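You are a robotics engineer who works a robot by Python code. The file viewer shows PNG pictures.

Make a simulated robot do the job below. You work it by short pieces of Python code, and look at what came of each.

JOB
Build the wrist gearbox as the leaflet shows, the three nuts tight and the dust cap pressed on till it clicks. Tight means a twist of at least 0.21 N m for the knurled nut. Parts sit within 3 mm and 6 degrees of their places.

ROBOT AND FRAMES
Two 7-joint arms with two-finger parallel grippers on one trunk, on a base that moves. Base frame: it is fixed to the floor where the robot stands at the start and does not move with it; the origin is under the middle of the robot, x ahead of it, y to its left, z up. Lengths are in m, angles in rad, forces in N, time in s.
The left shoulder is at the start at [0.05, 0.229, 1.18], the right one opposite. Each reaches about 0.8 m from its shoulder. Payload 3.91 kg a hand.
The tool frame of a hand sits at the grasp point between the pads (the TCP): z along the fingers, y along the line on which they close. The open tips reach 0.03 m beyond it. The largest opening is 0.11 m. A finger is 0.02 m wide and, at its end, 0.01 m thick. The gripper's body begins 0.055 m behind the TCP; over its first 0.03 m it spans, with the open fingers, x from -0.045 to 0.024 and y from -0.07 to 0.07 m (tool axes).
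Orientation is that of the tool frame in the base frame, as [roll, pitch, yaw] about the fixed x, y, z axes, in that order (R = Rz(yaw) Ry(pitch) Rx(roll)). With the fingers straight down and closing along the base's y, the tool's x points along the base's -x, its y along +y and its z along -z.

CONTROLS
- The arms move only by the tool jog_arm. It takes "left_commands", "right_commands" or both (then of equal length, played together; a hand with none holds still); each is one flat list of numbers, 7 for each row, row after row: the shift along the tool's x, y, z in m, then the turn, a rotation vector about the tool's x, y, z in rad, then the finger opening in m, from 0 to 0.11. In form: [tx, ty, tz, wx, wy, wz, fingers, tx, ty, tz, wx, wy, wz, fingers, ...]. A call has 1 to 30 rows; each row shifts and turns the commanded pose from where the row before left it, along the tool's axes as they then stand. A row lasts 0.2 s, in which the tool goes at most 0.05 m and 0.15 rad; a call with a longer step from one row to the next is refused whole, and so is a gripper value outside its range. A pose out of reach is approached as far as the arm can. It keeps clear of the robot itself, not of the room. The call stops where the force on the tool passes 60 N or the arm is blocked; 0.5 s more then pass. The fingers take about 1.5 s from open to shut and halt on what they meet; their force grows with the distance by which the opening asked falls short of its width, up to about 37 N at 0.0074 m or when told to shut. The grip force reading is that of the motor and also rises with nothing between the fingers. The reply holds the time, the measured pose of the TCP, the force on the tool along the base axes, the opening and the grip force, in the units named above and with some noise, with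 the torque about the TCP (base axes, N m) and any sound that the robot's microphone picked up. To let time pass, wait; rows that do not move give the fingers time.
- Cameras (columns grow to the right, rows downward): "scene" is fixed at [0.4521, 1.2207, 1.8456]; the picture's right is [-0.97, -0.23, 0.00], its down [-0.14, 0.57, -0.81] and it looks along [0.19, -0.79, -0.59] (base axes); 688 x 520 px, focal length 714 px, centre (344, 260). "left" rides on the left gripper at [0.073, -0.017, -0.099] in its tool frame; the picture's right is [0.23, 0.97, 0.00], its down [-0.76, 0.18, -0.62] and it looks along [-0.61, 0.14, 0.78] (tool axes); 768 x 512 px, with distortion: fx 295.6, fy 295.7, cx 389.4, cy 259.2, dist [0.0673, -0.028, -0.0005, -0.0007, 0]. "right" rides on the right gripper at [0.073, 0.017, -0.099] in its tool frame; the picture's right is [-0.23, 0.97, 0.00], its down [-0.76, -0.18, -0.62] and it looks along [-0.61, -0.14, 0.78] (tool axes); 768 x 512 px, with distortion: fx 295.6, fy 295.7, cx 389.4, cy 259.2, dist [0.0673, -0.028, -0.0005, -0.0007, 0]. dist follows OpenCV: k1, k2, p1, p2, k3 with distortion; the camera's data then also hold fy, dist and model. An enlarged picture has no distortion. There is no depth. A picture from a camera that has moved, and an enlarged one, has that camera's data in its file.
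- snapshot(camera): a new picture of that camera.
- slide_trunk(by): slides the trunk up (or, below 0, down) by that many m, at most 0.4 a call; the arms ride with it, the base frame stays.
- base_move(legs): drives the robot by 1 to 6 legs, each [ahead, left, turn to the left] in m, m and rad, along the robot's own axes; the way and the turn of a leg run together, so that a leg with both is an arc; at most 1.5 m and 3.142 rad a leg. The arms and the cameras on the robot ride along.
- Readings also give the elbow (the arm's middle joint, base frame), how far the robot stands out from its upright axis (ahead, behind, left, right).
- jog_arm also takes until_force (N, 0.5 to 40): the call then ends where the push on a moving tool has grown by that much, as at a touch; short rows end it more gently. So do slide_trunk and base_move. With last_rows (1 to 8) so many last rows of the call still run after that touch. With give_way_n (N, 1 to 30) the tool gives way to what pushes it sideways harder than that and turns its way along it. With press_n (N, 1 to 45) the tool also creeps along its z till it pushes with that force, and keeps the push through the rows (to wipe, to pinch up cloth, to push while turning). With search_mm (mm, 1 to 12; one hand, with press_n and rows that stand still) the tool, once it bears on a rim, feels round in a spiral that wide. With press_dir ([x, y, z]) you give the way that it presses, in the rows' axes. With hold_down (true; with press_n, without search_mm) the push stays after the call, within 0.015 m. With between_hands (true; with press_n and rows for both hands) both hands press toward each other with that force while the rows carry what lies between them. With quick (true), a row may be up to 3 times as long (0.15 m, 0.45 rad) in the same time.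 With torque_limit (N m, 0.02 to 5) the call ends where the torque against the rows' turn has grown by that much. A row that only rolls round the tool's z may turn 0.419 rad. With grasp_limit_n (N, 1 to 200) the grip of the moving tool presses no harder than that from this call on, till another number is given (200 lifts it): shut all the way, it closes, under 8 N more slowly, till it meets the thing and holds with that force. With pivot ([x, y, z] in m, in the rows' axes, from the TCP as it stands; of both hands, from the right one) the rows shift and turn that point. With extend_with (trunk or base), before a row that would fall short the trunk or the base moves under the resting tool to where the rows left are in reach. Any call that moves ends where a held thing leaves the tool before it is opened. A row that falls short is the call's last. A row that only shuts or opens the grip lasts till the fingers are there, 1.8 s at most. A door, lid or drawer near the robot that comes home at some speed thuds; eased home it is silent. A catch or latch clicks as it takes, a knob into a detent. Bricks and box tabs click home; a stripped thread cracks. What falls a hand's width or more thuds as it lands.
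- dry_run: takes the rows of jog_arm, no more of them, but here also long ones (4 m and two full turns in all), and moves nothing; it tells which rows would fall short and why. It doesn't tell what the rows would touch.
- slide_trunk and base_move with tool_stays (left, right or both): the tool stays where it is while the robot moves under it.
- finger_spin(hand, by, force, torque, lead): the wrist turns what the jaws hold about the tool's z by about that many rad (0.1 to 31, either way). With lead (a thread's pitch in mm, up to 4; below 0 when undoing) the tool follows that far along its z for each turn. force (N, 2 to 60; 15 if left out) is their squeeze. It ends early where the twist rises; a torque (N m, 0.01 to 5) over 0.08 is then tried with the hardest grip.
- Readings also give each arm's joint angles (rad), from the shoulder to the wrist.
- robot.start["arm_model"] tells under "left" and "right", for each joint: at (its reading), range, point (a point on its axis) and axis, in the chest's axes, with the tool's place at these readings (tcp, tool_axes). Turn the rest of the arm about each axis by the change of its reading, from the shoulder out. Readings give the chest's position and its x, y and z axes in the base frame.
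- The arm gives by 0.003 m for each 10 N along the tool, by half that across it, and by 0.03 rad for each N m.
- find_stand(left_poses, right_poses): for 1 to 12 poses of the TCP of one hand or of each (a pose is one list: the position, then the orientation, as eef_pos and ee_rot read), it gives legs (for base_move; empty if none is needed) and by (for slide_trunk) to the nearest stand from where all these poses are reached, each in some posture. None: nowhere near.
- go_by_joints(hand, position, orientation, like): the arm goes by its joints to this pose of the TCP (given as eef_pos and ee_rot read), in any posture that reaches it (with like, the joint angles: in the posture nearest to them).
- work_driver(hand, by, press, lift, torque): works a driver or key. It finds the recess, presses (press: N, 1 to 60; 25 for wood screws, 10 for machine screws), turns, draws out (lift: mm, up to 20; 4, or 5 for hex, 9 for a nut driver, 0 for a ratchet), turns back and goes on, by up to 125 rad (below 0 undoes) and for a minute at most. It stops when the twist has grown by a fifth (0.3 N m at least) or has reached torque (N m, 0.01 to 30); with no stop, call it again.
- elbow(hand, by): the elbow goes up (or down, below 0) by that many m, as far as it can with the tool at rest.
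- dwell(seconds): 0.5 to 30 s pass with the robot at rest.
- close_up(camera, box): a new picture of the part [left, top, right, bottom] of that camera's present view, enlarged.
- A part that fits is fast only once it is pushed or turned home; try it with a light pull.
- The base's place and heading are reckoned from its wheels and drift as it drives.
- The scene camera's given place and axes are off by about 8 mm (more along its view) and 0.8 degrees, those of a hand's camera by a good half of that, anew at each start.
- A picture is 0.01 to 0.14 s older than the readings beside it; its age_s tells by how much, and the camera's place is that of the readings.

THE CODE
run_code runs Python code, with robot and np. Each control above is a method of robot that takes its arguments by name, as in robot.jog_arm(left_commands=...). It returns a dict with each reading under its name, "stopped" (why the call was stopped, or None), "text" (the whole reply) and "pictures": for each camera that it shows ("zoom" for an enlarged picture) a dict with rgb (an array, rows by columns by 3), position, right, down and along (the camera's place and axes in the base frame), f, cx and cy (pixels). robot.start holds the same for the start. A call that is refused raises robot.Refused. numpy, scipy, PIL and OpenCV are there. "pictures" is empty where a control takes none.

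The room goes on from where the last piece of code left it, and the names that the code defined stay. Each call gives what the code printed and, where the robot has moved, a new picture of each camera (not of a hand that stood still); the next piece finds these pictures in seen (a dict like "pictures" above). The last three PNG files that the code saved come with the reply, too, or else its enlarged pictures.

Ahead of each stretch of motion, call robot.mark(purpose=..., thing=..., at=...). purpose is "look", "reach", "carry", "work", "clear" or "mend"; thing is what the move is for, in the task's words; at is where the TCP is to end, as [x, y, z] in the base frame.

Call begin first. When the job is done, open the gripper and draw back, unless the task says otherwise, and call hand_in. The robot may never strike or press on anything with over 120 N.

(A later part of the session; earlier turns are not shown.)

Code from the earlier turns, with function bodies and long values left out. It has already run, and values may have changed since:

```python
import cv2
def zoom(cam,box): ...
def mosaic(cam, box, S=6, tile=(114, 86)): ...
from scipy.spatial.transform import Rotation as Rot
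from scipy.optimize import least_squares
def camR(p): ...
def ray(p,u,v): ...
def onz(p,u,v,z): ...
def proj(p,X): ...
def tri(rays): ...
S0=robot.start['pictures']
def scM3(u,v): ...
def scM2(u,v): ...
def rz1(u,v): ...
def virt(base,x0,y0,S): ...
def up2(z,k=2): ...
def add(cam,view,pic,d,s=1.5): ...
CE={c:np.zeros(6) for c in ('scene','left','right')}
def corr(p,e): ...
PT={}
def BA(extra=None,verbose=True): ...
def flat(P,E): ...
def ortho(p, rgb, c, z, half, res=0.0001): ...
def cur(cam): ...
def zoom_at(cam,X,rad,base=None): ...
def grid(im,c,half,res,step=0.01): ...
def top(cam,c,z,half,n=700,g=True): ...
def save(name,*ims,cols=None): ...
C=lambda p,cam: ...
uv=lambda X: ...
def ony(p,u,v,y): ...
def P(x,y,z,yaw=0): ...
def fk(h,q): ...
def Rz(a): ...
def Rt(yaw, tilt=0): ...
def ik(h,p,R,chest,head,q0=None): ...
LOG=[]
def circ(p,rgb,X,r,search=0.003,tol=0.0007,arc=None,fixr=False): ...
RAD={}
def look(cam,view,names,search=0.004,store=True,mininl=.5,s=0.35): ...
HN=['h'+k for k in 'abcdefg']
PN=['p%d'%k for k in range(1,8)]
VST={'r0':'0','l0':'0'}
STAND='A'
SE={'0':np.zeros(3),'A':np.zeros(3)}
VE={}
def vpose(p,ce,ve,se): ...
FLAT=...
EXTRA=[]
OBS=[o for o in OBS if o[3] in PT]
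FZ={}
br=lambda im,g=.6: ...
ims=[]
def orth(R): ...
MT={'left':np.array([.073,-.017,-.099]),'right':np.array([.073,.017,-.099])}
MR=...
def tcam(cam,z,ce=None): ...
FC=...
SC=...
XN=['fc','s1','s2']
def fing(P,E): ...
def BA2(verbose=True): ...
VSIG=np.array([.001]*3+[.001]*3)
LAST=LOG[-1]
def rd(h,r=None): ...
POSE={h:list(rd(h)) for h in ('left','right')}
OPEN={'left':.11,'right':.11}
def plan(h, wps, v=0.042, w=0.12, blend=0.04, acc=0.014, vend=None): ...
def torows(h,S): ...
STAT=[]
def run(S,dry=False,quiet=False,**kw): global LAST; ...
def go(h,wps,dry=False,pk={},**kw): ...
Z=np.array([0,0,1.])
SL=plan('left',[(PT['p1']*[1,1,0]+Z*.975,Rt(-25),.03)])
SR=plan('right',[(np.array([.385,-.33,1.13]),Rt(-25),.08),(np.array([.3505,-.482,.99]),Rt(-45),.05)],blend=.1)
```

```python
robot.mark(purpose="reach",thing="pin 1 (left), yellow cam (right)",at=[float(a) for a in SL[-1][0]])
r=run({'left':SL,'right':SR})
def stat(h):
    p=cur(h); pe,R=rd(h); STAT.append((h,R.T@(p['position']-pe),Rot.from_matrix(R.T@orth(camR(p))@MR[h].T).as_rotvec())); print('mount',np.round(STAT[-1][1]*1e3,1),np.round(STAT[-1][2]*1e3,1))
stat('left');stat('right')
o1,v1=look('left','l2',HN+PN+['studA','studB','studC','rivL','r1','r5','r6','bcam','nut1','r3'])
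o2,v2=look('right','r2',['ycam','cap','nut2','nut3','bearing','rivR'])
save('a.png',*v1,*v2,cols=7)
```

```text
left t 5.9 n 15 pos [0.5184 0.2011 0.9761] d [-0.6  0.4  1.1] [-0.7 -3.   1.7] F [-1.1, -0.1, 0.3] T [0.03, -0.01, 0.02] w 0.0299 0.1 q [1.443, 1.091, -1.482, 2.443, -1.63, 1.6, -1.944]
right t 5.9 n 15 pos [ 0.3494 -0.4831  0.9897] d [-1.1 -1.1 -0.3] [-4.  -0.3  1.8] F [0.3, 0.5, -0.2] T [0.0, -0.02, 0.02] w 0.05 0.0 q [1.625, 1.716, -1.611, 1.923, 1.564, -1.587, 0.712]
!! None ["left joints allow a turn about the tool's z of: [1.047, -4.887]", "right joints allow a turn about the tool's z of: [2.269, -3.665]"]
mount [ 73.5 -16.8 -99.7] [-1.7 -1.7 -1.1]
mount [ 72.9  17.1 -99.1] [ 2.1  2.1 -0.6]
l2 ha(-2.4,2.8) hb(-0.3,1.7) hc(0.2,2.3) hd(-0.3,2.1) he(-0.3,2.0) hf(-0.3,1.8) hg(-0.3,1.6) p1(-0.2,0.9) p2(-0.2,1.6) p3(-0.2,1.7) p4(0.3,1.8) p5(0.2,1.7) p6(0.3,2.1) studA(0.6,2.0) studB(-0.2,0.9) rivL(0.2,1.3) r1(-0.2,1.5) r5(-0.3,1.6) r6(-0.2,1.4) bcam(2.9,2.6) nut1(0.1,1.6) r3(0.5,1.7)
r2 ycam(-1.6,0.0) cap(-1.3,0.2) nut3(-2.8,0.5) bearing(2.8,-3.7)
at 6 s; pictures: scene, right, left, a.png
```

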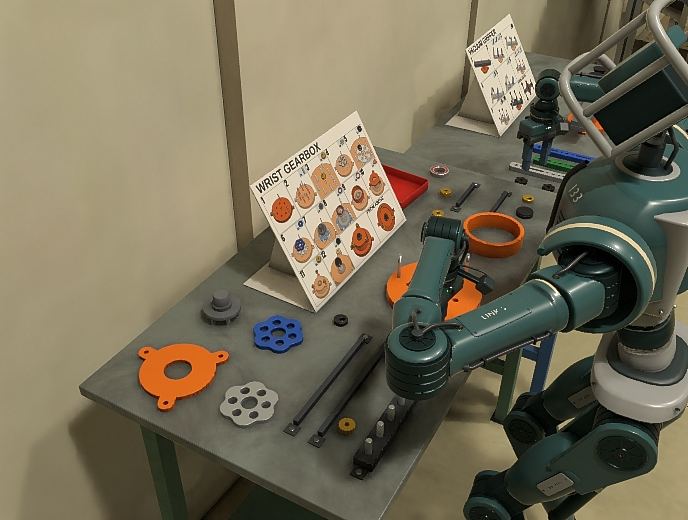

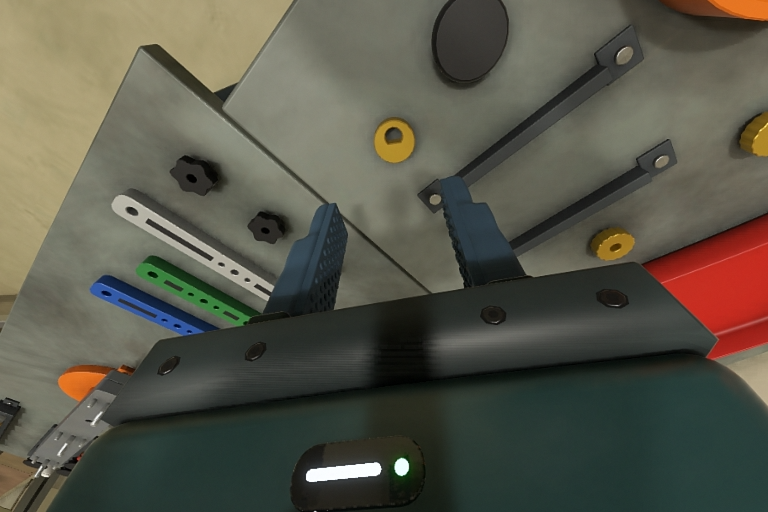

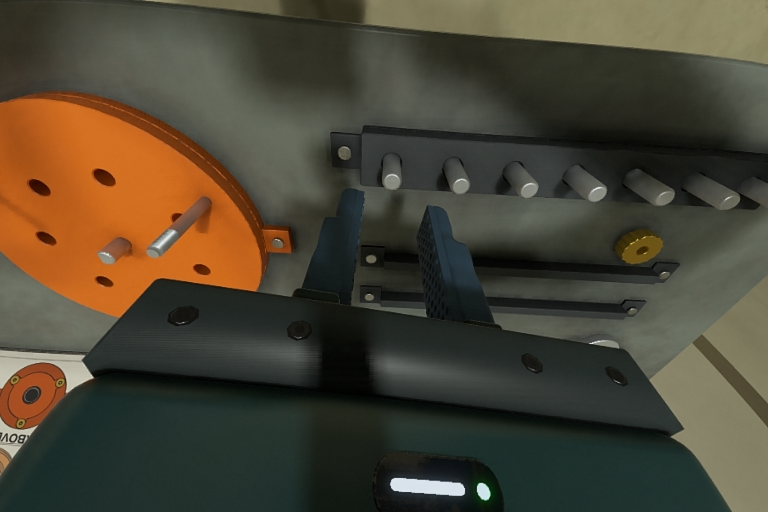

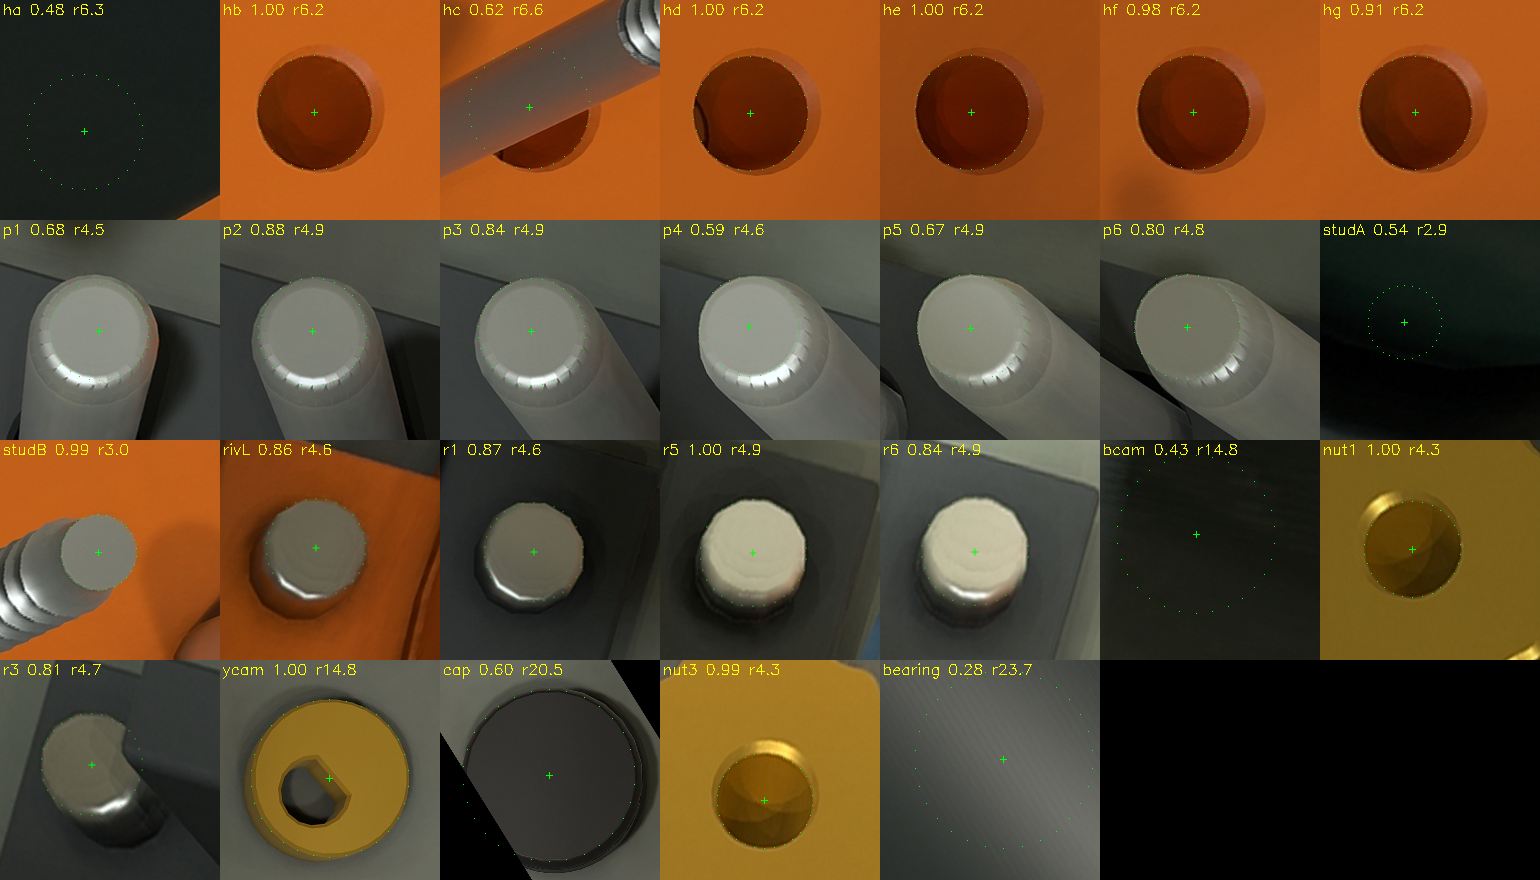

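```python
OBS=[o for o in OBS if not(o[1]=='l2' and o[3] in('hc','studA','p1','p4')) and not (o[1]=='r2' and o[3]=='cap')]
RAD.update({k:.0049 for k in PN}); RAD.update({k:.0062 for k in HN}); RAD.update({k:.0047 for k in ['r1','r2','r3','r4','r5','r6','rivL','rivR']}); RAD['nut1']=RAD['nut2']=RAD['nut3']=.0043
_run=run
def mount(h):
    e=CE[h]; return MT[h]+MR[h]@e[:3], MR[h]@Rot.from_rotvec(e[3:]).as_matrix()
def campose(h,z,pose=None):
    p,R=pose or POSE[h]; t,Rm=mount(h); q={k:z[k] for k in z if k!='rgb'}
    q['position']=p+R@t; q['right'],q['down'],q['along']=(R@Rm).T; return q
def CP(cam,z): return C(z,cam) if cam=='scene' else campose(cam,z)
def hidden(h,X,r):
    p,R=POSE[h]; t,Rm=mount(h); w=LAST[h+'_gripper_width']/2; cnt=0
    for a in np.linspace(0,6.28,8,endpoint=False):
        x=R.T@(X+r*np.array([np.cos(a),np.sin(a),0])-p); Ps=t+np.linspace(0,1,300)[:,None]*(x-t)
        th=np.where(Ps[:,2]>0.008,.011,.018)
        f=(abs(Ps[:,0])<.011)&(Ps[:,2]<.031)&(Ps[:,2]>-.06)&(abs(Ps[:,1])>w)&(abs(Ps[:,1])<w+th)
        b=(Ps[:,0]<.025)&(Ps[:,0]>-.05)&(Ps[:,2]<-.053)&(abs(Ps[:,1])<.075)
        cnt+=(f|b).any()
    return cnt
BASE={}
def zoom_at(cam,X,rad,base=None):
    if cam not in BASE: BASE[cam]=cur(cam)
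    b=BASE[cam]; pc=CP(cam,b)
    pts=np.array(X)+rad*np.array([[1,0,0],[-1,0,0],[0,1,0],[0,-1,0],[.75,.75,0],[.75,-.75,0],[-.75,.75,0],[-.75,-.75,0]])
    uv=proj(pc,pts); lo=uv.min(0);hi=uv.max(0); Hh,Ww=b['rgb'].shape[:2]
    c=(lo+hi)/2; hw=np.maximum((hi-lo)/2,[Ww/12,Hh/12])
    return zoom(cam,[max(0,c[0]-hw[0]),max(0,c[1]-hw[1]),min(Ww,c[0]+hw[0]),min(Hh,c[1]+hw[1])])
def top(cam,c,z,half,n=700,g=True):
    zz=zoom_at(cam,[c[0],c[1],z],half); res=2*half/n
    im=ortho(CP(cam,zz),zz['rgb'],c,z,half+1e-9,res)
    return grid(im,c,half,res) if g else im
VIS=[]
def find(cam,X,r,name='',search=.003,**kw):
    X=np.array(X,float); zz=zoom_at(cam,X,r+search+.002); pc=CP(cam,zz); f=circ(pc,zz['rgb'],X,r,search,**kw)
    if f is None: return None
    v=cv2.resize(f['vis'],(220,220)); cv2.putText(v,'%s %.2f r%.1f'%(name,f['inl'],f['r']*1e3),(2,14),0,.5,(255,255,0)); VIS.append(v)
    f['z']={k:zz[k] for k in zz if k!='rgb'}; f['uv']=proj(pc,f['X'])[0]; return f
NV=[0]
def loc(h,names,search=.003,store=True,mininl=.7,quiet=False):
    if h not in BASE: BASE[h]=cur(h)
    b=BASE[h]; F={}; pc=CP(h,b)
    for n in names:
        X=PT[n]; c=(X-pc['position'])@camR(pc)
        if c[2]<.03 or np.hypot(*c[:2])/c[2]>1.45: continue
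        u=proj(pc,X)[0]
        if not(14<u[0]<754 and 14<u[1]<498) or hidden(h,X,RAD[n]+.001)>1: continue
        f=find(h,X,RAD[n],n,search)
        if f and f['inl']>=mininl and abs(f['r']-RAD[n])<.0004: F[n]=f
    p0,R0=POSE[h]; Rr=rd(h)[1]; Rc=orth(camR(next(iter(F.values()))['z']))@MR[h].T if F else Rr
    R0=orth(Rr+Rc)
    def pose(x): return [p0+x[:3],Rot.from_rotvec(x[3:]).as_matrix()@R0]
    def e(x,n): f=F[n]; q=campose(h,f['z'],pose(x)); return (proj(q,PT[n])[0]-f['uv'])/f['z']['f']*np.linalg.norm(PT[n]-q['position'])
    for it in range(2):
        s=least_squares(lambda x:np.concatenate([e(x,n)/.00015 for n in F]+[x/np.array([.003]*3+[.0012]*3)]),np.zeros(6),x_scale=1e-3,loss='soft_l1')
        for n in [n for n in F if np.linalg.norm(e(s.x,n))>.0006]: 
            if not quiet: print('drop',n,e(s.x,n)*1e3)
            del F[n]
    POSE[h]=pose(s.x); NV[0]+=1; view=h[0]+'v%d'%NV[0]
    if store and len(F)>=3:
        pe,Re=rd(h); z0=next(iter(F.values()))['z']; pos=(np.array(z0['position'])+pe+Re@MT[h])/2; Rv=orth(camR(z0)+Re@MR[h])
        for n,f in F.items():
            q=dict(f['z']); q['position']=pos; q['right'],q['down'],q['along']=Rv.T
            OBS.append((h,view,q,n,*f['uv'],q['f']*np.hypot(.0003,.00008/np.linalg.norm(PT[n]-pos))))
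    if not quiet: print(view,list(F),'rms %.2f'%(np.sqrt(np.mean([e(s.x,n)@e(s.x,n) for n in F]))*1e3 if F else 0),'pose',POSE[h][0],'shift',np.round(s.x*1e3,1),'vs read',np.round((POSE[h][0]-rd(h)[0])*1e3,1))
    return F
BA2()
LM=HN+['studA','studB','studC','rivL','rivR','r1','r2','r3','r4','r5','r6','nut1']
loc('left',LM+PN,store=False)
f=find('left',PT['p1'],.0049,'p1'); print(f['X'],PT['p1'])
for n in ('p1','ha','studA','r1','ycam'): print(n,PT[n])
z=zoom('left',[330,120,460,210]); save('a.png',z['rgb'])
```

```text
chi2 60.68337234617378 dof 369 fingers 2.298922223361757 [array([ 9.5735, 55.1395, 30.0269]), array([ 22.8328,  24.9791, -62.8594]), array([ 22.7958,  45.6092, -62.8384])]
scene [ 0.27  2.57 17.26 -0.98  6.22 -4.23] sd [1.83 2.15 2.81 1.33 1.2  1.18]
left [-1.67  0.43 -0.95  1.4   1.74  2.86] sd [0.17 0.35 1.1  1.37 1.03 0.85]
right [-0.74  3.5   0.14  0.75 -0.03  2.66] sd [0.15 0.37 1.09 1.63 0.96 0.89]
r0 [-0.4  -0.22 -0.37  0.1  -0.25 -0.62] rms 0.38
l0 [ 0.24  0.07  0.77 -0.19  0.02  0.23] rms 0.47
r1 [-0.42 -1.49 -0.64  0.59 -0.01  0.57] rms 0.31
l1 [ 0.58  1.24  0.28 -0.42  0.49 -0.28] rms 0.27
l2 [-0.91  0.    0.28  0.35 -0.49 -0.54] rms 0.37
r2 [ 0.47  0.59 -0.36 -0.16  0.17  0.19] rms 0.08
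stands {'0': array([-0.0005,  0.0013,  0.0011]), 'A': array([0., 0., 0.])} ha [ 0.5947 -0.02    0.8804] sd [0.8153 0.6109 1.301 ]
lv1 ['hd', 'he', 'hf', 'studB', 'rivL', 'r1', 'r3', 'r4', 'r5', 'nut1', 'p1', 'p2', 'p3', 'p4', 'p5', 'p6'] rms 0.12 pose [0.5183 0.2007 0.9768] shift [-0.6 -0.1  1.5 -0.1 -0.3  0.6] vs read [-0.1 -0.4  0.7]
[0.5186 0.2013 0.9076] [0.5184 0.2012 0.9076]
p1 [0.5184 0.2012 0.9076]
ha [ 0.5947 -0.02    0.8804]
studA [ 0.6205 -0.0403  0.9423]
r1 [0.5097 0.1691 0.8647]
ycam [ 0.3503 -0.4791  0.8684]
at 6 s; pictures: a.png
```

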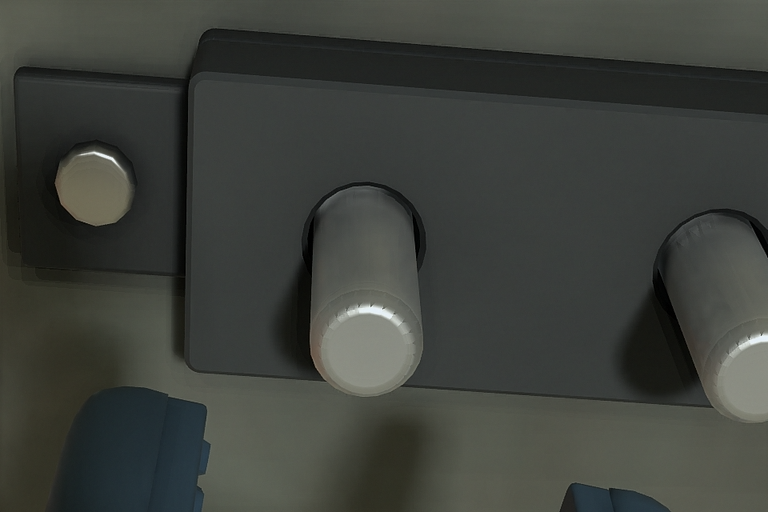

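```python
def run(S,dry=False,quiet=False,**kw):
    global LAST
    n=max(len(s) for s in S.values()); S={h:s+[s[-1]]*(n-len(s)) for h,s in S.items()}
    args={h+'_commands':torows(h,s) for h,s in S.items()}
    if dry: print(n,robot.dry_run(**args)['text']); return
    r=robot.jog_arm(**args,**kw); LAST=r; LOG.append(r); BASE.clear(); VIS.clear()
    for h,s in S.items():
        p,R=rd(h); OPEN[h]=s[-1][2]; dp=p-s[-1][0]; dr=Rot.from_matrix(R@s[-1][1].T).as_rotvec()
        if r['stopped'] or np.linalg.norm(dp)>.005 or 'press_n' in kw: POSE[h]=[p,R]
        else: POSE[h]=[s[-1][0]+.25*dp,R]
        if not quiet: print(h,'t',r['clock'],'n',n,'pos',p,'d',np.round(dp*1e3,1),np.round(dr*1e3,1),'F',r[h+'_contact_force'],'T',r[h+'_wrist_torque'],'w',r[h+'_gripper_width'],r[h+'_finger_force'],'q',r[h+'_joint angles'])
    ex=[l for l in r['text'].split('\n') if l and not l.startswith(('left_','right_','clock','trunk','robot x','stands','chest','left joints','right joints'))]
    if r['stopped'] or ex: print('!!',r['stopped'],ex)
    return r
def mark(purpose,thing,at): robot.mark(purpose=purpose,thing=thing,at=[round(float(a),4) for a in at])
def grip(S,g): return S+[(S[-1][0],S[-1][1],g)]
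tgt=f['X']+Z*.013
mark('reach','pin 1',tgt)
run({'left':grip(plan('left',[(tgt,Rt(-25),.024)]),0.0)})
loc('left',LM+PN[1:])
z=zoom('left',[320,140,460,260]); save('a.png',br(z['rgb'],.7))
```

```text
left t 7.6 n 5 pos [0.5192 0.2014 0.9178] d [ 0.6  0.1 -2.8] [ 2.4  6.6 -5.3] F [1.8, 1.0, -0.2] T [0.02, 0.0, -0.01] w 0.0106 36.7 q [1.328, 1.077, -1.618, 2.4, -1.834, 1.482, -1.963]
lv2 ['hd', 'r1', 'nut1', 'p2', 'p3', 'p4'] rms 0.12 pose [0.5182 0.2002 0.9198] shift [-0.6 -1.1 -0.1 -0.9  0.4 -0.2] vs read [-1.  -1.2  2. ]
at 8 s; pictures: scene, left, a.png
```

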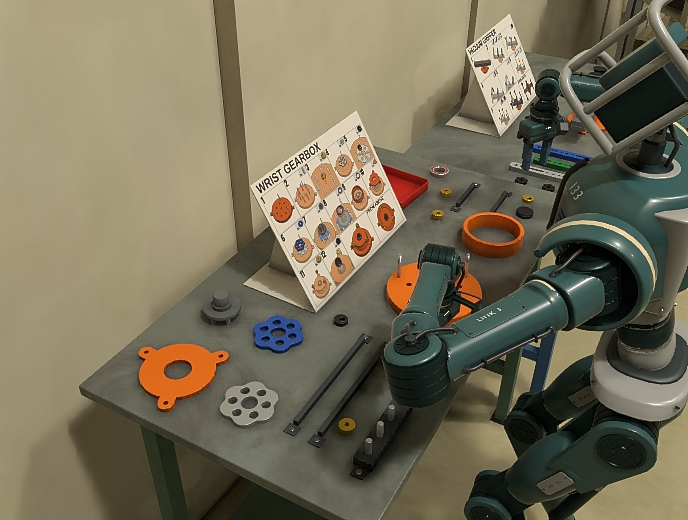

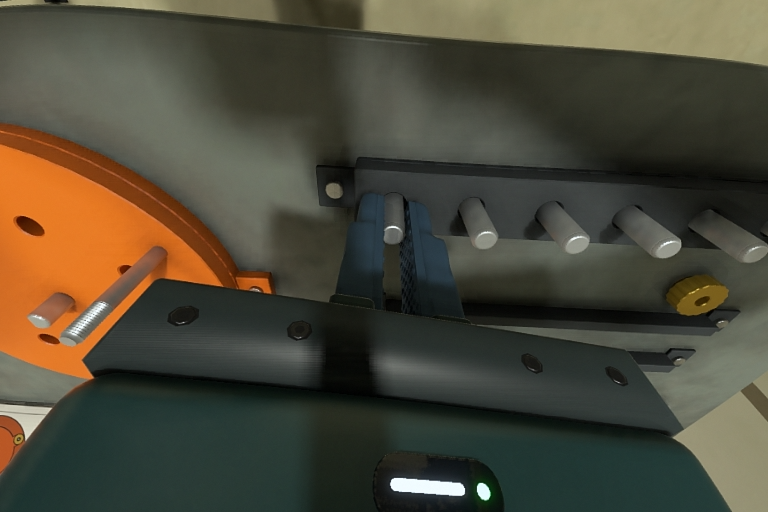

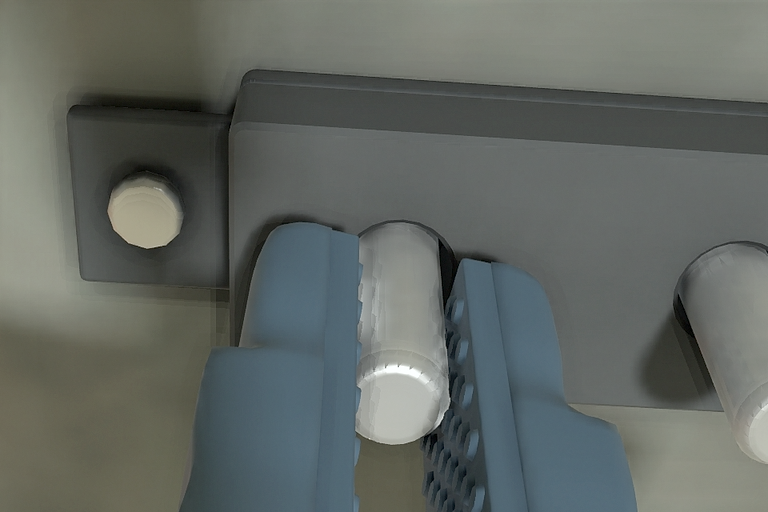

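```python
def intool(h,X): p,R=POSE[h]; return R.T@(np.array(X)-p)
def inworld(h,x): p,R=POSE[h]; return p+R@np.array(x)
f=find('left',PT['p1'],.0049,'p1'); PINTOP=intool('left',f['X']); print(f['X']-PT['p1'],PINTOP*1e3,f['inl'])
for zz in (.874,.876,.878):
    g=find('left',[*PT['p2'][:2],zz],.007,'rack',arc=(100,250),search=.002); print(zz,(g['X']-PT['p2'])[:2]*1e3,g['r'],g['inl'])
save('b.png',*VIS)
p=POSE['left'][0]; hv=PT['hf']*[1,1,0]+Z*.950
mark('carry','pin 1',hv)
go('left',[(p*[1,1,0]+Z*1.02,Rt(-25),None),(hv*[1,1,0]+Z*1.02,Rt(-50),None),(hv,Rt(-50),None)],pk=dict(blend=.055))
loc('left',LM)
z=zoom('left',[320,140,460,260]); save('a.png',br(z['rgb'],.7))
```

```text
[-0.0002 -0.0008  0.    ] [-0.0519  0.2363 12.1668] 0.6333333333333333
0.874 [1.0973 0.155 ] 0.006281964599868795 0.8285714285714286
0.876 [0.5017 0.0061] 0.0067733365079098206 0.8
0.878 [-1.1473 -0.6223] 0.006185951307202815 0.8285714285714286
left t 10.8 n 13 pos [ 0.5241 -0.0706  0.9486] d [ 0.7  0.2 -1.4] [-4.2 -2.8  3.1] F [-0.2, -0.4, -0.9] T [-0.02, -0.01, 0.04] w 0.0106 36.8 q [1.461, 0.126, -1.588, 1.707, -1.686, 1.552, -2.149]
lv3 ['ha', 'hb', 'hc', 'hd', 'he', 'hf', 'studC', 'rivL', 'rivR'] rms 0.14 pose [ 0.523  -0.0704  0.9496] shift [-0.6  0.3 -0.1  1.5 -0.7  0.3] vs read [-1.1  0.2  1. ]
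at 11 s; pictures: scene, left, a.png
```

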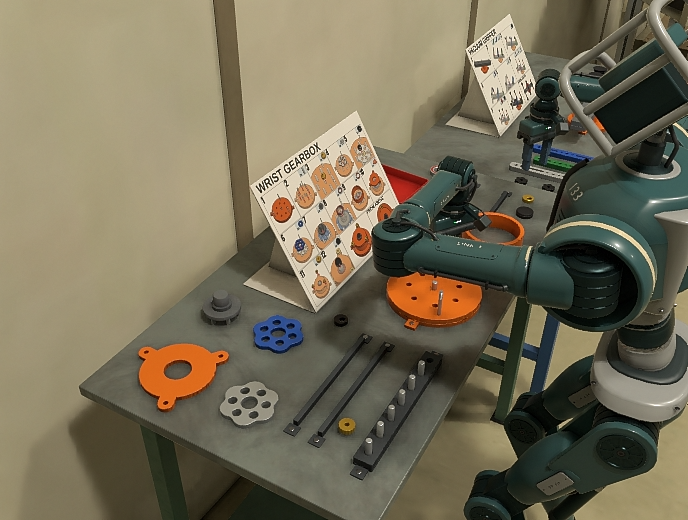

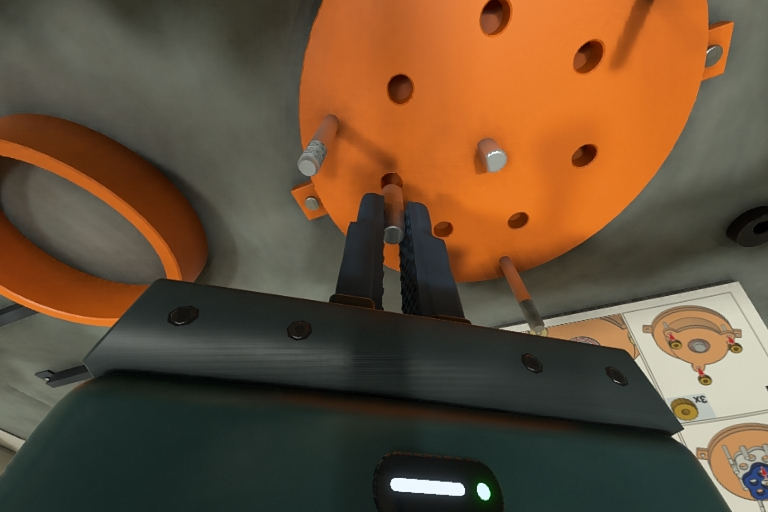

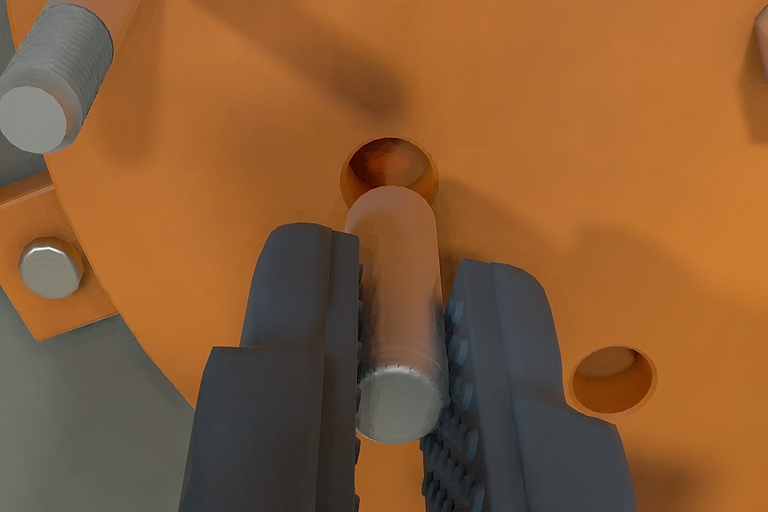

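```python
BA2(); F=loc('left',LM,store=False)
VIS.clear()
f=find('left',inworld('left',PINTOP),.0049,'top',search=.001); print('top',intool('left',f['X'])*1e3)
for L in (.050,.052,.054,.056):
    g=find('left',inworld('left',[0,0,L]),.006,'end',arc=(130-80,130+80),search=.002,fixr=True); print(L,intool('left',g['X'])*1e3,g['r'],g['inl'])
print('hole in tool',intool('left',PT['hf'])*1e3, intool('left',F['hf']['X'])*1e3 if 'hf' in F else '')
# hole depth: floor circle of a near hole
for d in (.010,.012,.014):
    g=find('left',PT['he']-Z*d,.0062,'floor',arc=(-100,40),search=.002,fixr=True); print(d,(g['X']-PT['he'])[:2]*1e3,g['inl'])
save('b.png',*VIS,cols=4)
```

```text
chi2 99.8812025110892 dof 399 fingers 2.1583369741456857 [array([ 9.5798, 55.1768, 30.0157]), array([ 22.8085,  25.0162, -62.9039]), array([ 22.7788,  45.6705, -62.8878])]
scene [ 0.    2.78 15.99 -1.02  6.11 -4.21] sd [1.78 2.07 2.62 1.29 1.16 1.13]
left [-1.7   0.45 -1.06  1.39  1.93  2.95] sd [0.15 0.34 1.09 1.23 0.92 0.8 ]
right [-0.73  3.52  0.04  0.71 -0.03  2.63] sd [0.15 0.37 1.08 1.52 0.94 0.87]
r0 [-0.55 -0.28 -0.3   0.13 -0.23 -0.61] rms 0.4
l0 [ 0.37  0.07  0.89 -0.21  0.02  0.24] rms 0.49
r1 [-0.3  -1.5  -0.46  0.55  0.04  0.61] rms 0.37
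l1 [ 0.88  1.43  0.56 -0.47  0.57 -0.23] rms 0.26
l2 [-0.62 -0.08  0.56  0.39 -0.43 -0.6 ] rms 0.44
r2 [ 0.47  0.63 -0.23 -0.17  0.16  0.15] rms 0.06
lv2 [-0.92  0.39 -0.5   0.   -0.39 -0.34] rms 1.43
lv3 [-0.03 -0.42 -0.62  0.02  0.29  0.41] rms 0.19
stands {'0': array([-0.0004,  0.0015,  0.0011]), 'A': array([0., 0., 0.])} ha [ 0.595  -0.0199  0.8801] sd [0.7319 0.5114 1.2126]
out lv2 hd [-4.8 -0.3]
lv4 ['ha', 'hb', 'hc', 'hd', 'he', 'hf', 'studC', 'rivL', 'rivR'] rms 0.03 pose [ 0.5232 -0.0702  0.9493] shift [ 0.3  0.2 -0.3  0.4 -0.3 -0.2] vs read [-0.9  0.4  0.7]
top [-0.1488  0.253  12.1674]
0.05 [ 1.5957 -0.4268 49.9913] 0.005998893417372209 0.9714285714285714
0.052 [ 0.7359 -0.1762 51.996 ] 0.005999151211875624 1.0
0.054 [-0.1062  0.0644 54.0006] 0.005999600191939147 1.0
0.056 [-0.9702  0.3114 56.0053] 0.0060003135265161165 1.0
hole in tool [-0.1177  0.0597 69.1601] [-0.2092 -0.1355 69.1606]
0.01 [-0.0233 -0.0578] 1.0
0.012 [ 0.332 -0.209] 1.0
0.014 [ 0.6851 -0.3938] 0.9857142857142858
at 11 s; pictures: b.png
```

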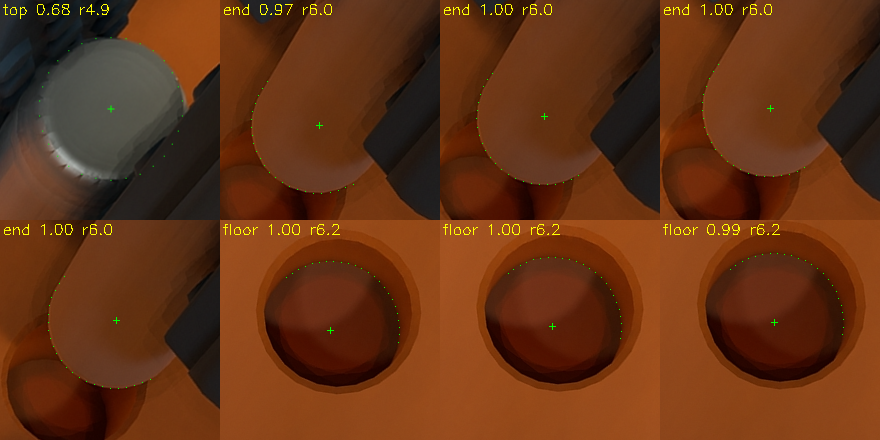

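```python
OBS=[o for o in OBS if not(o[1]=='lv2' and o[3]=='hd')]
def line(h,tgt,R=None,step=.005,g=None):
    p,R0=POSE[h]; R=R0 if R is None else R; n=max(1,int(np.ceil(np.linalg.norm(np.array(tgt)-p)/step)))
    rv=Rot.from_matrix(R@R0.T).as_rotvec()
    return [(p+(np.array(tgt)-p)*k/n,Rot.from_rotvec(rv*min(1,2*k/n)).as_matrix()@R0,OPEN[h] if g is None else g) for k in range(1,n+1)]
tgt=PT['hf']*[1,1,0]+Z*(PT['hf'][2]-.010+.0555-.003)
mark('carry','pin 1',tgt)
r=run({'left':line('left',tgt,Rt(-50))},until_force=8)
loc('left',LM)
print('pin top',inworld('left',PINTOP),'above plate',inworld('left',PINTOP)[2]-PT['hf'][2])
z=zoom('left',[320,140,460,260]); save('a.png',br(z['rgb'],.7))
```

```text
left t 12.4 n 6 pos [ 0.5237 -0.0704  0.925 ] d [0.1 0.2 2.4] [ 1.9  2.4 -4.9] F [-1.8, -0.8, 2.4] T [-0.06, 0.08, 0.02] w 0.0106 36.6 q [1.424, 0.12, -1.627, 1.681, -1.721, 1.518, -2.169]
lv5 ['ha', 'hb', 'hc', 'hd', 'he', 'studC', 'rivR'] rms 0.05 pose [ 0.5238 -0.0706  0.9244] shift [ 0.2 -0.1  1.1  0.3 -0.5 -1.1] vs read [ 0.1 -0.2 -0.6]
pin top [ 0.524  -0.0705  0.9122] above plate 0.03207740182997543
at 12 s; pictures: scene, left, a.png
```

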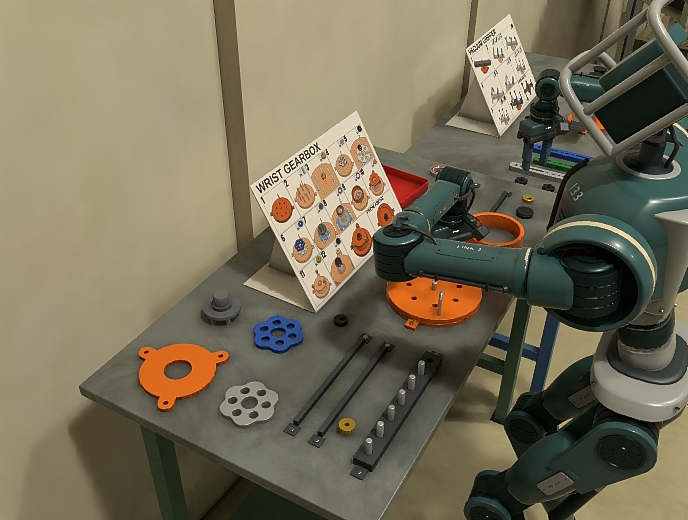

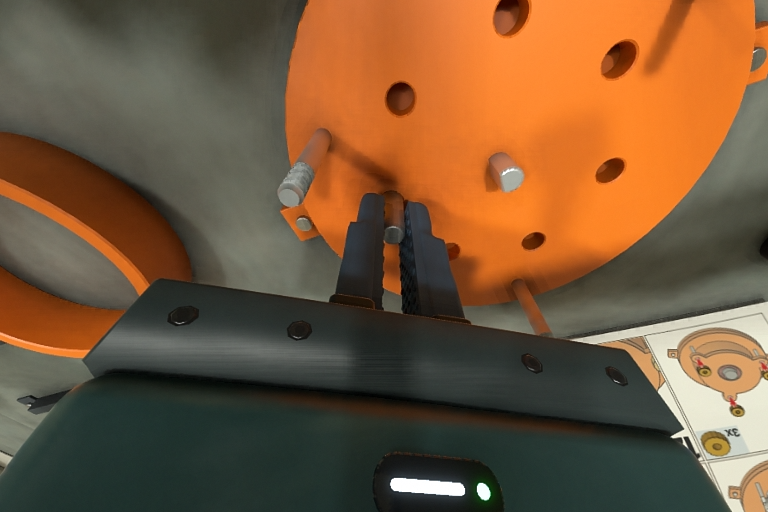

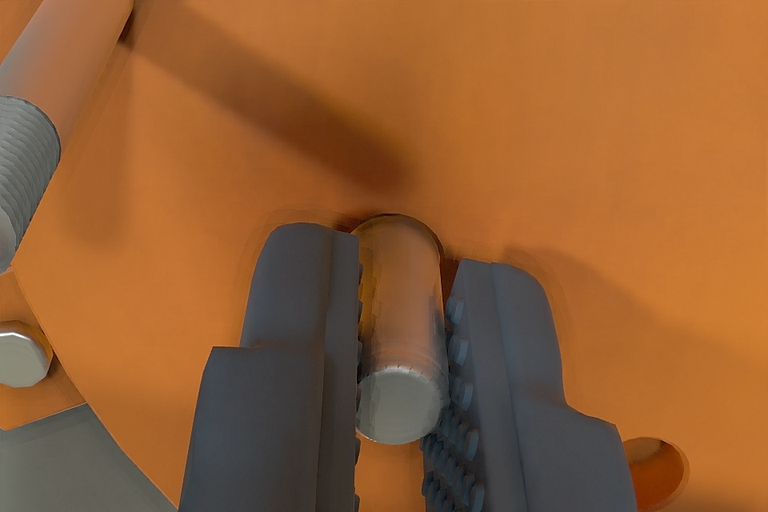

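```python
tgt=POSE['left'][0]-Z*.003
mark('work','pin 1',tgt)
r=run({'left':line('left',tgt,step=.0015)},until_force=7)
loc('left',LM,store=False)
print('above plate',inworld('left',PINTOP)[2]-PT['hf'][2])
```

```text
left t 13.1 n 3 pos [ 0.5237 -0.0704  0.9249] d [-0.1  0.2  3.5] [-1.5  1.   0.8] F [-2.4, 0.4, 6.4] T [0.01, 0.16, -0.01] w 0.0106 37.1 q [1.422, 0.119, -1.625, 1.679, -1.721, 1.517, -2.171]
lv6 ['ha', 'hb', 'hc', 'hd', 'he', 'studC', 'rivR'] rms 0.05 pose [ 0.5239 -0.0706  0.9243] shift [ 0.1 -0.   2.1  0.2 -0.5 -0.8] vs read [ 0.2 -0.2 -0.6]
above plate 0.0320525438777981
at 13 s; pictures: scene, 276_zoom.png, 277_zoom.png, 278_zoom.png
```

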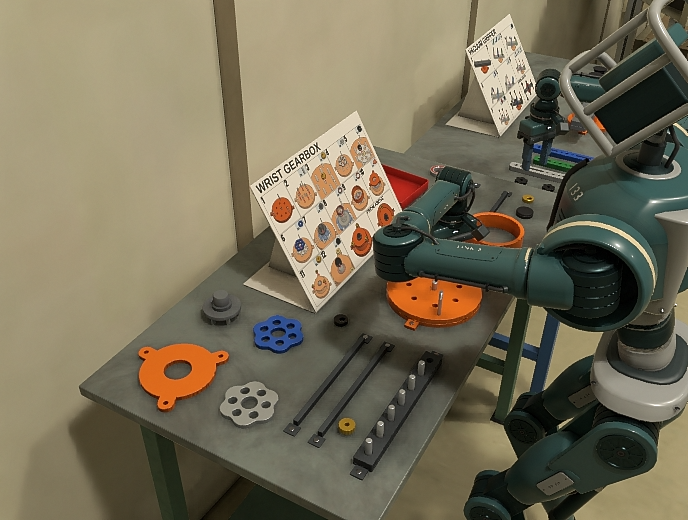

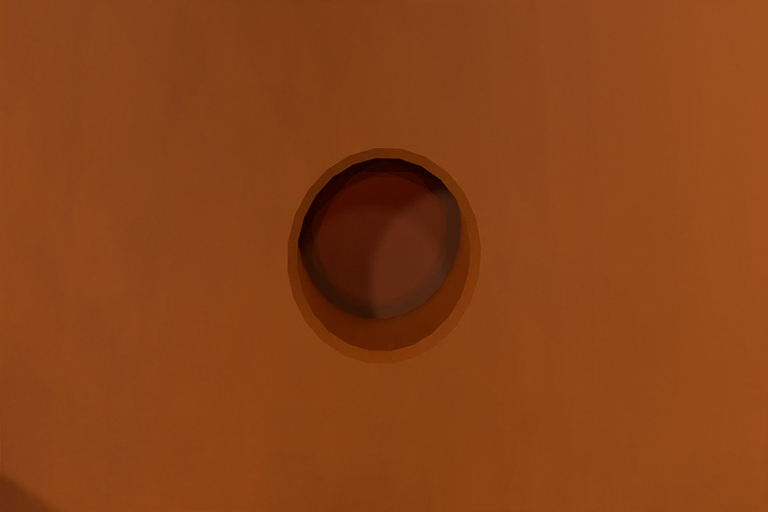

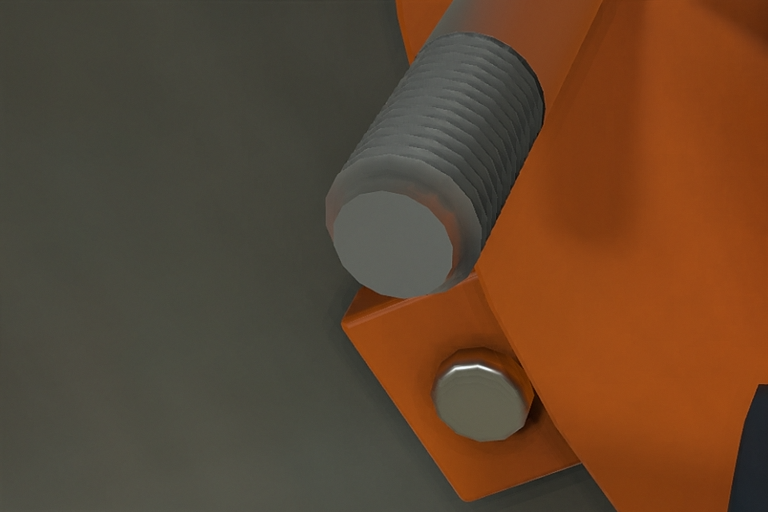

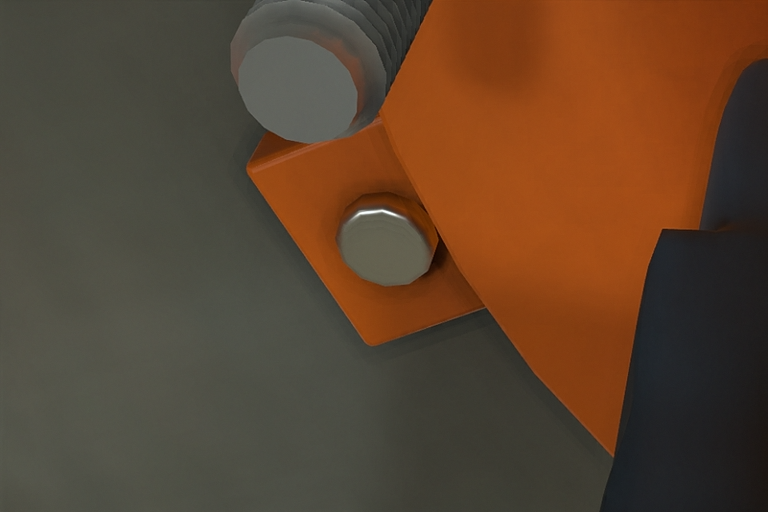

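```python
def fetch_pin(k,yaw,zfix=0):
    h='left'; p,R=POSE[h]; X=PT['p%d'%k]; tgt=X+Z*(.013+zfix)
    mark('clear','pin %d'%(k-1),p)
    run({h:[(p,R,.024)]},quiet=True); POSE[h]=[p,R]
    mark('reach','pin %d'%k,tgt)
    S=plan(h,[(p*[1,1,0]+Z*1.005,R,None),(X*[1,1,0]+Z*1.005,Rt(yaw),None),(tgt,Rt(yaw),None)],blend=.05,vend=.01)
    run({h:grip(S,0.0)})
    loc(h,LM+PN[k:])
    f=find(h,X,.0049,'p',search=.002); t=intool(h,f['X']); print('pin',(f['X']-X)*1e3,'in tool',t*1e3,f['inl']); return t
def pinpic(): z=zoom('left',[320,140,460,260]); save('a.png',br(z['rgb'],.7))
LM.remove('hf')
PINTOP=fetch_pin(2,-22); pinpic()
```

```text
left t 17.8 n 15 pos [0.529  0.2436 0.9154] d [-1.2  1.8 -5.1] [ 2.2 -4.1  4.4] F [0.8, -0.2, -0.1] T [0.02, 0.0, -0.02] w 0.0107 37.1 q [1.304, 1.248, -1.604, 2.414, -1.848, 1.447, -2.058]
lv7 ['r1', 'nut1', 'p3', 'p4', 'p5', 'p6'] rms 0.14 pose [0.5285 0.2425 0.9166] shift [-0.5 -1.1  1.2 -0.  -0.1 -1.4] vs read [-0.5 -1.1  1.2]
pin [-0.2311  0.2899  0.    ] in tool [-1.471   0.1111  9.1245] 0.6222222222222222
at 18 s; pictures: scene, left, a.png
```

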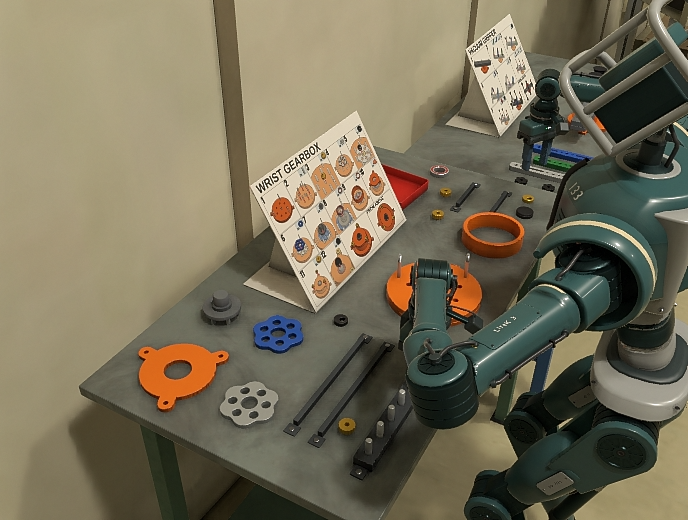

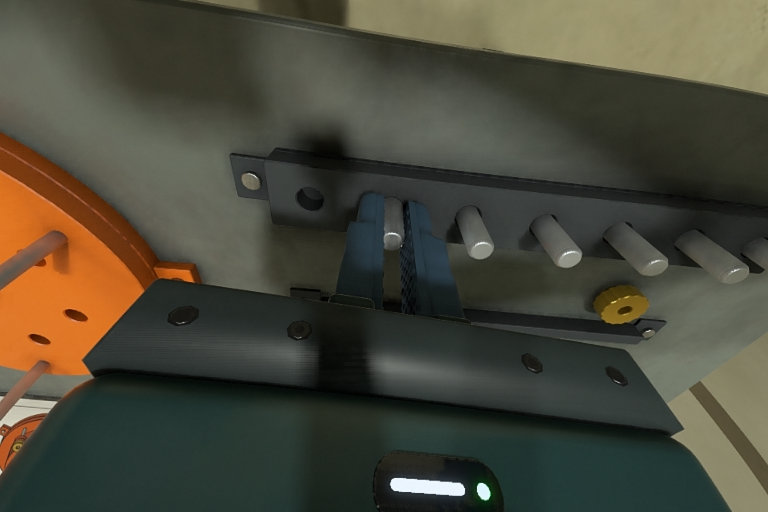

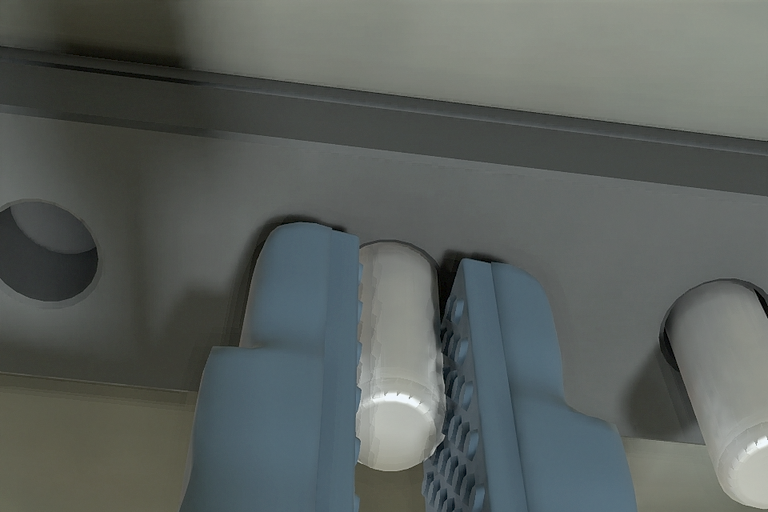

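```python
FREE={h:POSE[h][0].copy() for h in POSE}
_run1=run
def run(S,dry=False,quiet=False,**kw):
    st={h:POSE[h][0].copy() for h in S}
    r=_run1(S,dry,quiet,**kw)
    if dry: return
    for h,s in S.items():
        FREE[h]=POSE[h][0].copy() if (r['stopped'] or 'press_n' in kw) else FREE[h]+s[-1][0]-st[h]
    return r
def sync(h): FREE[h]=POSE[h][0].copy()
def relax(h): POSE[h][0]=FREE[h].copy()
def carry_pin(k,hole,yaw):
    h='left'; p,R=POSE[h]; sync(h); R2=Rt(yaw); L=PINTOP[2]+.04185
    hv=PT[hole]+Z*.010-R2@np.array([PINTOP[0],0,L]); zt=.9425+.012+L+.004
    mark('carry','pin %d'%k,hv)
    go(h,[(p*[1,1,0]+Z*zt,R,None),(hv*[1,1,0]+Z*zt,R2,None),(hv,R2,None)],pk=dict(blend=.045,vend=.01))
    loc(h,LM); sync(h)
    g=find(h,inworld(h,[PINTOP[0],0,L]),.006,'end',arc=(yaw+180-80,yaw+180+80),search=.002,fixr=True); e=intool(h,g['X'])
    print('end in tool',e*1e3,g['inl'],'top',PINTOP*1e3,'err',(g['X']-PT[hole])*1e3); return e,g['inl']
def insert_pin(k,hole,yaw,e):
    h='left'; R2=Rt(yaw); a=PT[hole]+Z*.004-R2@e; tgt=a*[1,1,0]+Z*(PT[hole][2]+.032+PINTOP[2]-.003)
    mark('carry','pin %d'%k,tgt)
    S=[(a,R2,OPEN[h])]+[(a+(tgt-a)*t,R2,OPEN[h]) for t in np.linspace(0,1,5)[1:]]
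    r=run({h:S},until_force=10)
    if hole in LM: LM.remove(hole)
    loc(h,LM); d=inworld(h,PINTOP)[2]-PT[hole][2]; print('top above plate',d); return d
def fetch_pin(k,yaw):
    h='left'; p,R=POSE[h]; X=PT['p%d'%k]; tgt=X+Z*.013
    mark('clear','pin %d'%(k-1),p)
    run({h:[(p,R,.024)]},quiet=True); relax(h); p=POSE[h][0]; POSE[h][1]=R
    mark('reach','pin %d'%k,tgt)
    S=plan(h,[(p*[1,1,0]+Z*.997,R,None),(X*[1,1,0]+Z*.997,Rt(yaw),None),(tgt,Rt(yaw),None)],blend=.045,vend=.01)
    run({h:grip(S,0.0)})
    loc(h,LM+PN[k:])
    f=find(h,X,.0049,'p',search=.002); t=intool(h,f['X']); print('pin',(f['X']-X)*1e3,'in tool',t*1e3,f['inl']); return t
e,q=carry_pin(2,'hg',-50); pinpic()
```

```text
left t 20.9 n 14 pos [ 0.572  -0.0633  0.9429] d [ 1.4 -1.9  1.8] [-3.7  2.9  0.1] F [0.0, -1.0, 0.4] T [-0.03, -0.03, 0.01] w 0.0107 37.3 q [1.45, 0.173, -1.573, 1.592, -1.688, 1.546, -2.313]
lv8 ['ha', 'hb', 'hg', 'studA', 'studC', 'rivR'] rms 0.07 pose [ 0.5723 -0.0631  0.9426] shift [ 1.4 -1.3  1.1 -0.1 -0.3 -0.2] vs read [ 0.3  0.2 -0.3]
end in tool [-1.2116 -0.0116 50.9742] 1.0 top [-1.471   0.1111  9.1245] err [ 1.4591 -1.7852 11.5359]
at 21 s; pictures: scene, left, a.png
```

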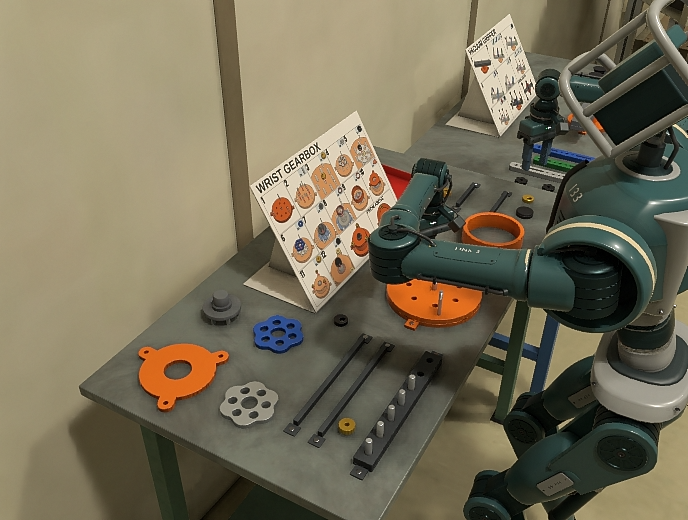

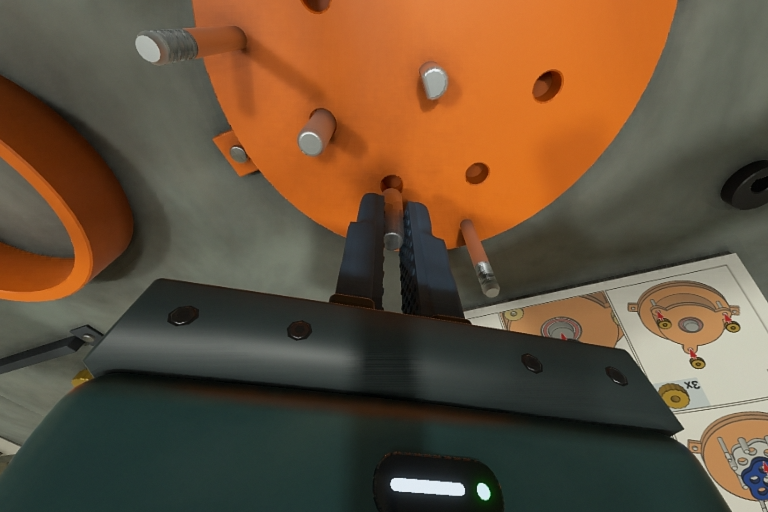

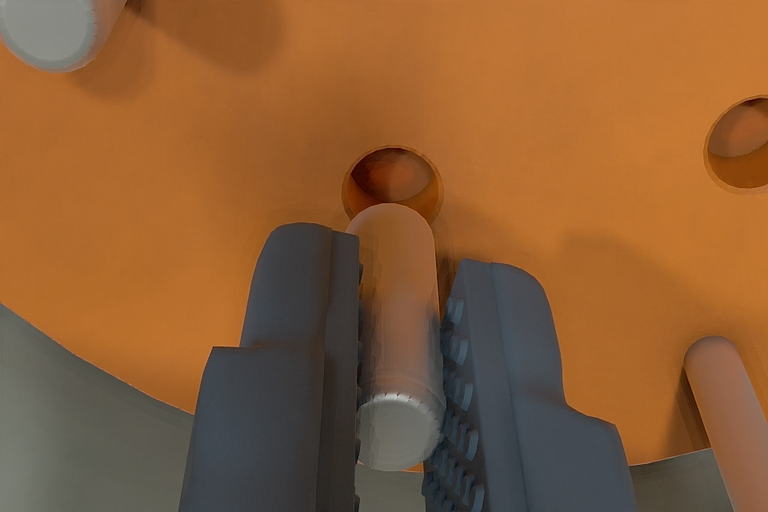

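```python
d=insert_pin(2,'hg',-50,e)
if abs(d-.032)<.0008:
    PINTOP=fetch_pin(3,-20)
    e,q=carry_pin(3,'he',-50)
pinpic()
```

```text
left t 22.3 n 5 pos [ 0.5706 -0.0612  0.9213] d [-0.1  0.4  3. ] [1.9 0.8 1.1] F [0.1, 0.5, 7.2] T [0.06, 0.03, 0.0] w 0.0107 36.5 q [1.419, 0.169, -1.602, 1.585, -1.717, 1.518, -2.311]
lv9 ['ha', 'hb', 'studC', 'rivR'] rms 0.04 pose [ 0.5704 -0.0611  0.9219] shift [-0.3  0.4  2.8  0.1 -0.   0.6] vs read [-0.2  0.1  0.6]
top above plate 0.03258740975414087
left t 27.4 n 16 pos [0.5403 0.2838 0.9193] d [-1.5  1.7 -1. ] [-0.6  0.2  4.5] F [1.0, -0.3, 0.2] T [-0.02, 0.02, 0.0] w 0.0103 37.2 q [1.265, 1.405, -1.536, 2.391, -1.801, 1.428, -2.206]
lv10 ['r1', 'nut1', 'p4', 'p5', 'p7'] rms 0.19 pose [0.5407 0.2836 0.9194] shift [-0.7  1.1 -0.7 -0.  -0.2 -2. ] vs read [ 0.4 -0.2  0.1]
pin [0.1022 0.9956 0.    ] in tool [-1.3109 -0.0828 12.0443] 0.7444444444444445
left t 30.9 n 15 pos [ 0.4865 -0.0369  0.944 ] d [-0.   0.4  0. ] [-1.8 -1.   3.1] F [0.8, -0.4, -0.7] T [0.0, 0.02, 0.03] w 0.0103 37.0 q [1.459, 0.188, -1.602, 1.911, -1.693, 1.559, -2.005]
lv11 ['ha', 'hb', 'hc', 'hd', 'he', 'studB', 'studC'] rms 0.06 pose [ 0.4858 -0.0378  0.945 ] shift [-0.7 -0.6  1.  -0.1 -0.8  0.1] vs read [-0.7 -0.9  1. ]
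end in tool [-1.2133 -0.1429 53.8939] 1.0 top [-1.3109 -0.0828 12.0443] err [-0.767  -0.5896 11.0055]
at 31 s; pictures: scene, left, a.png
```

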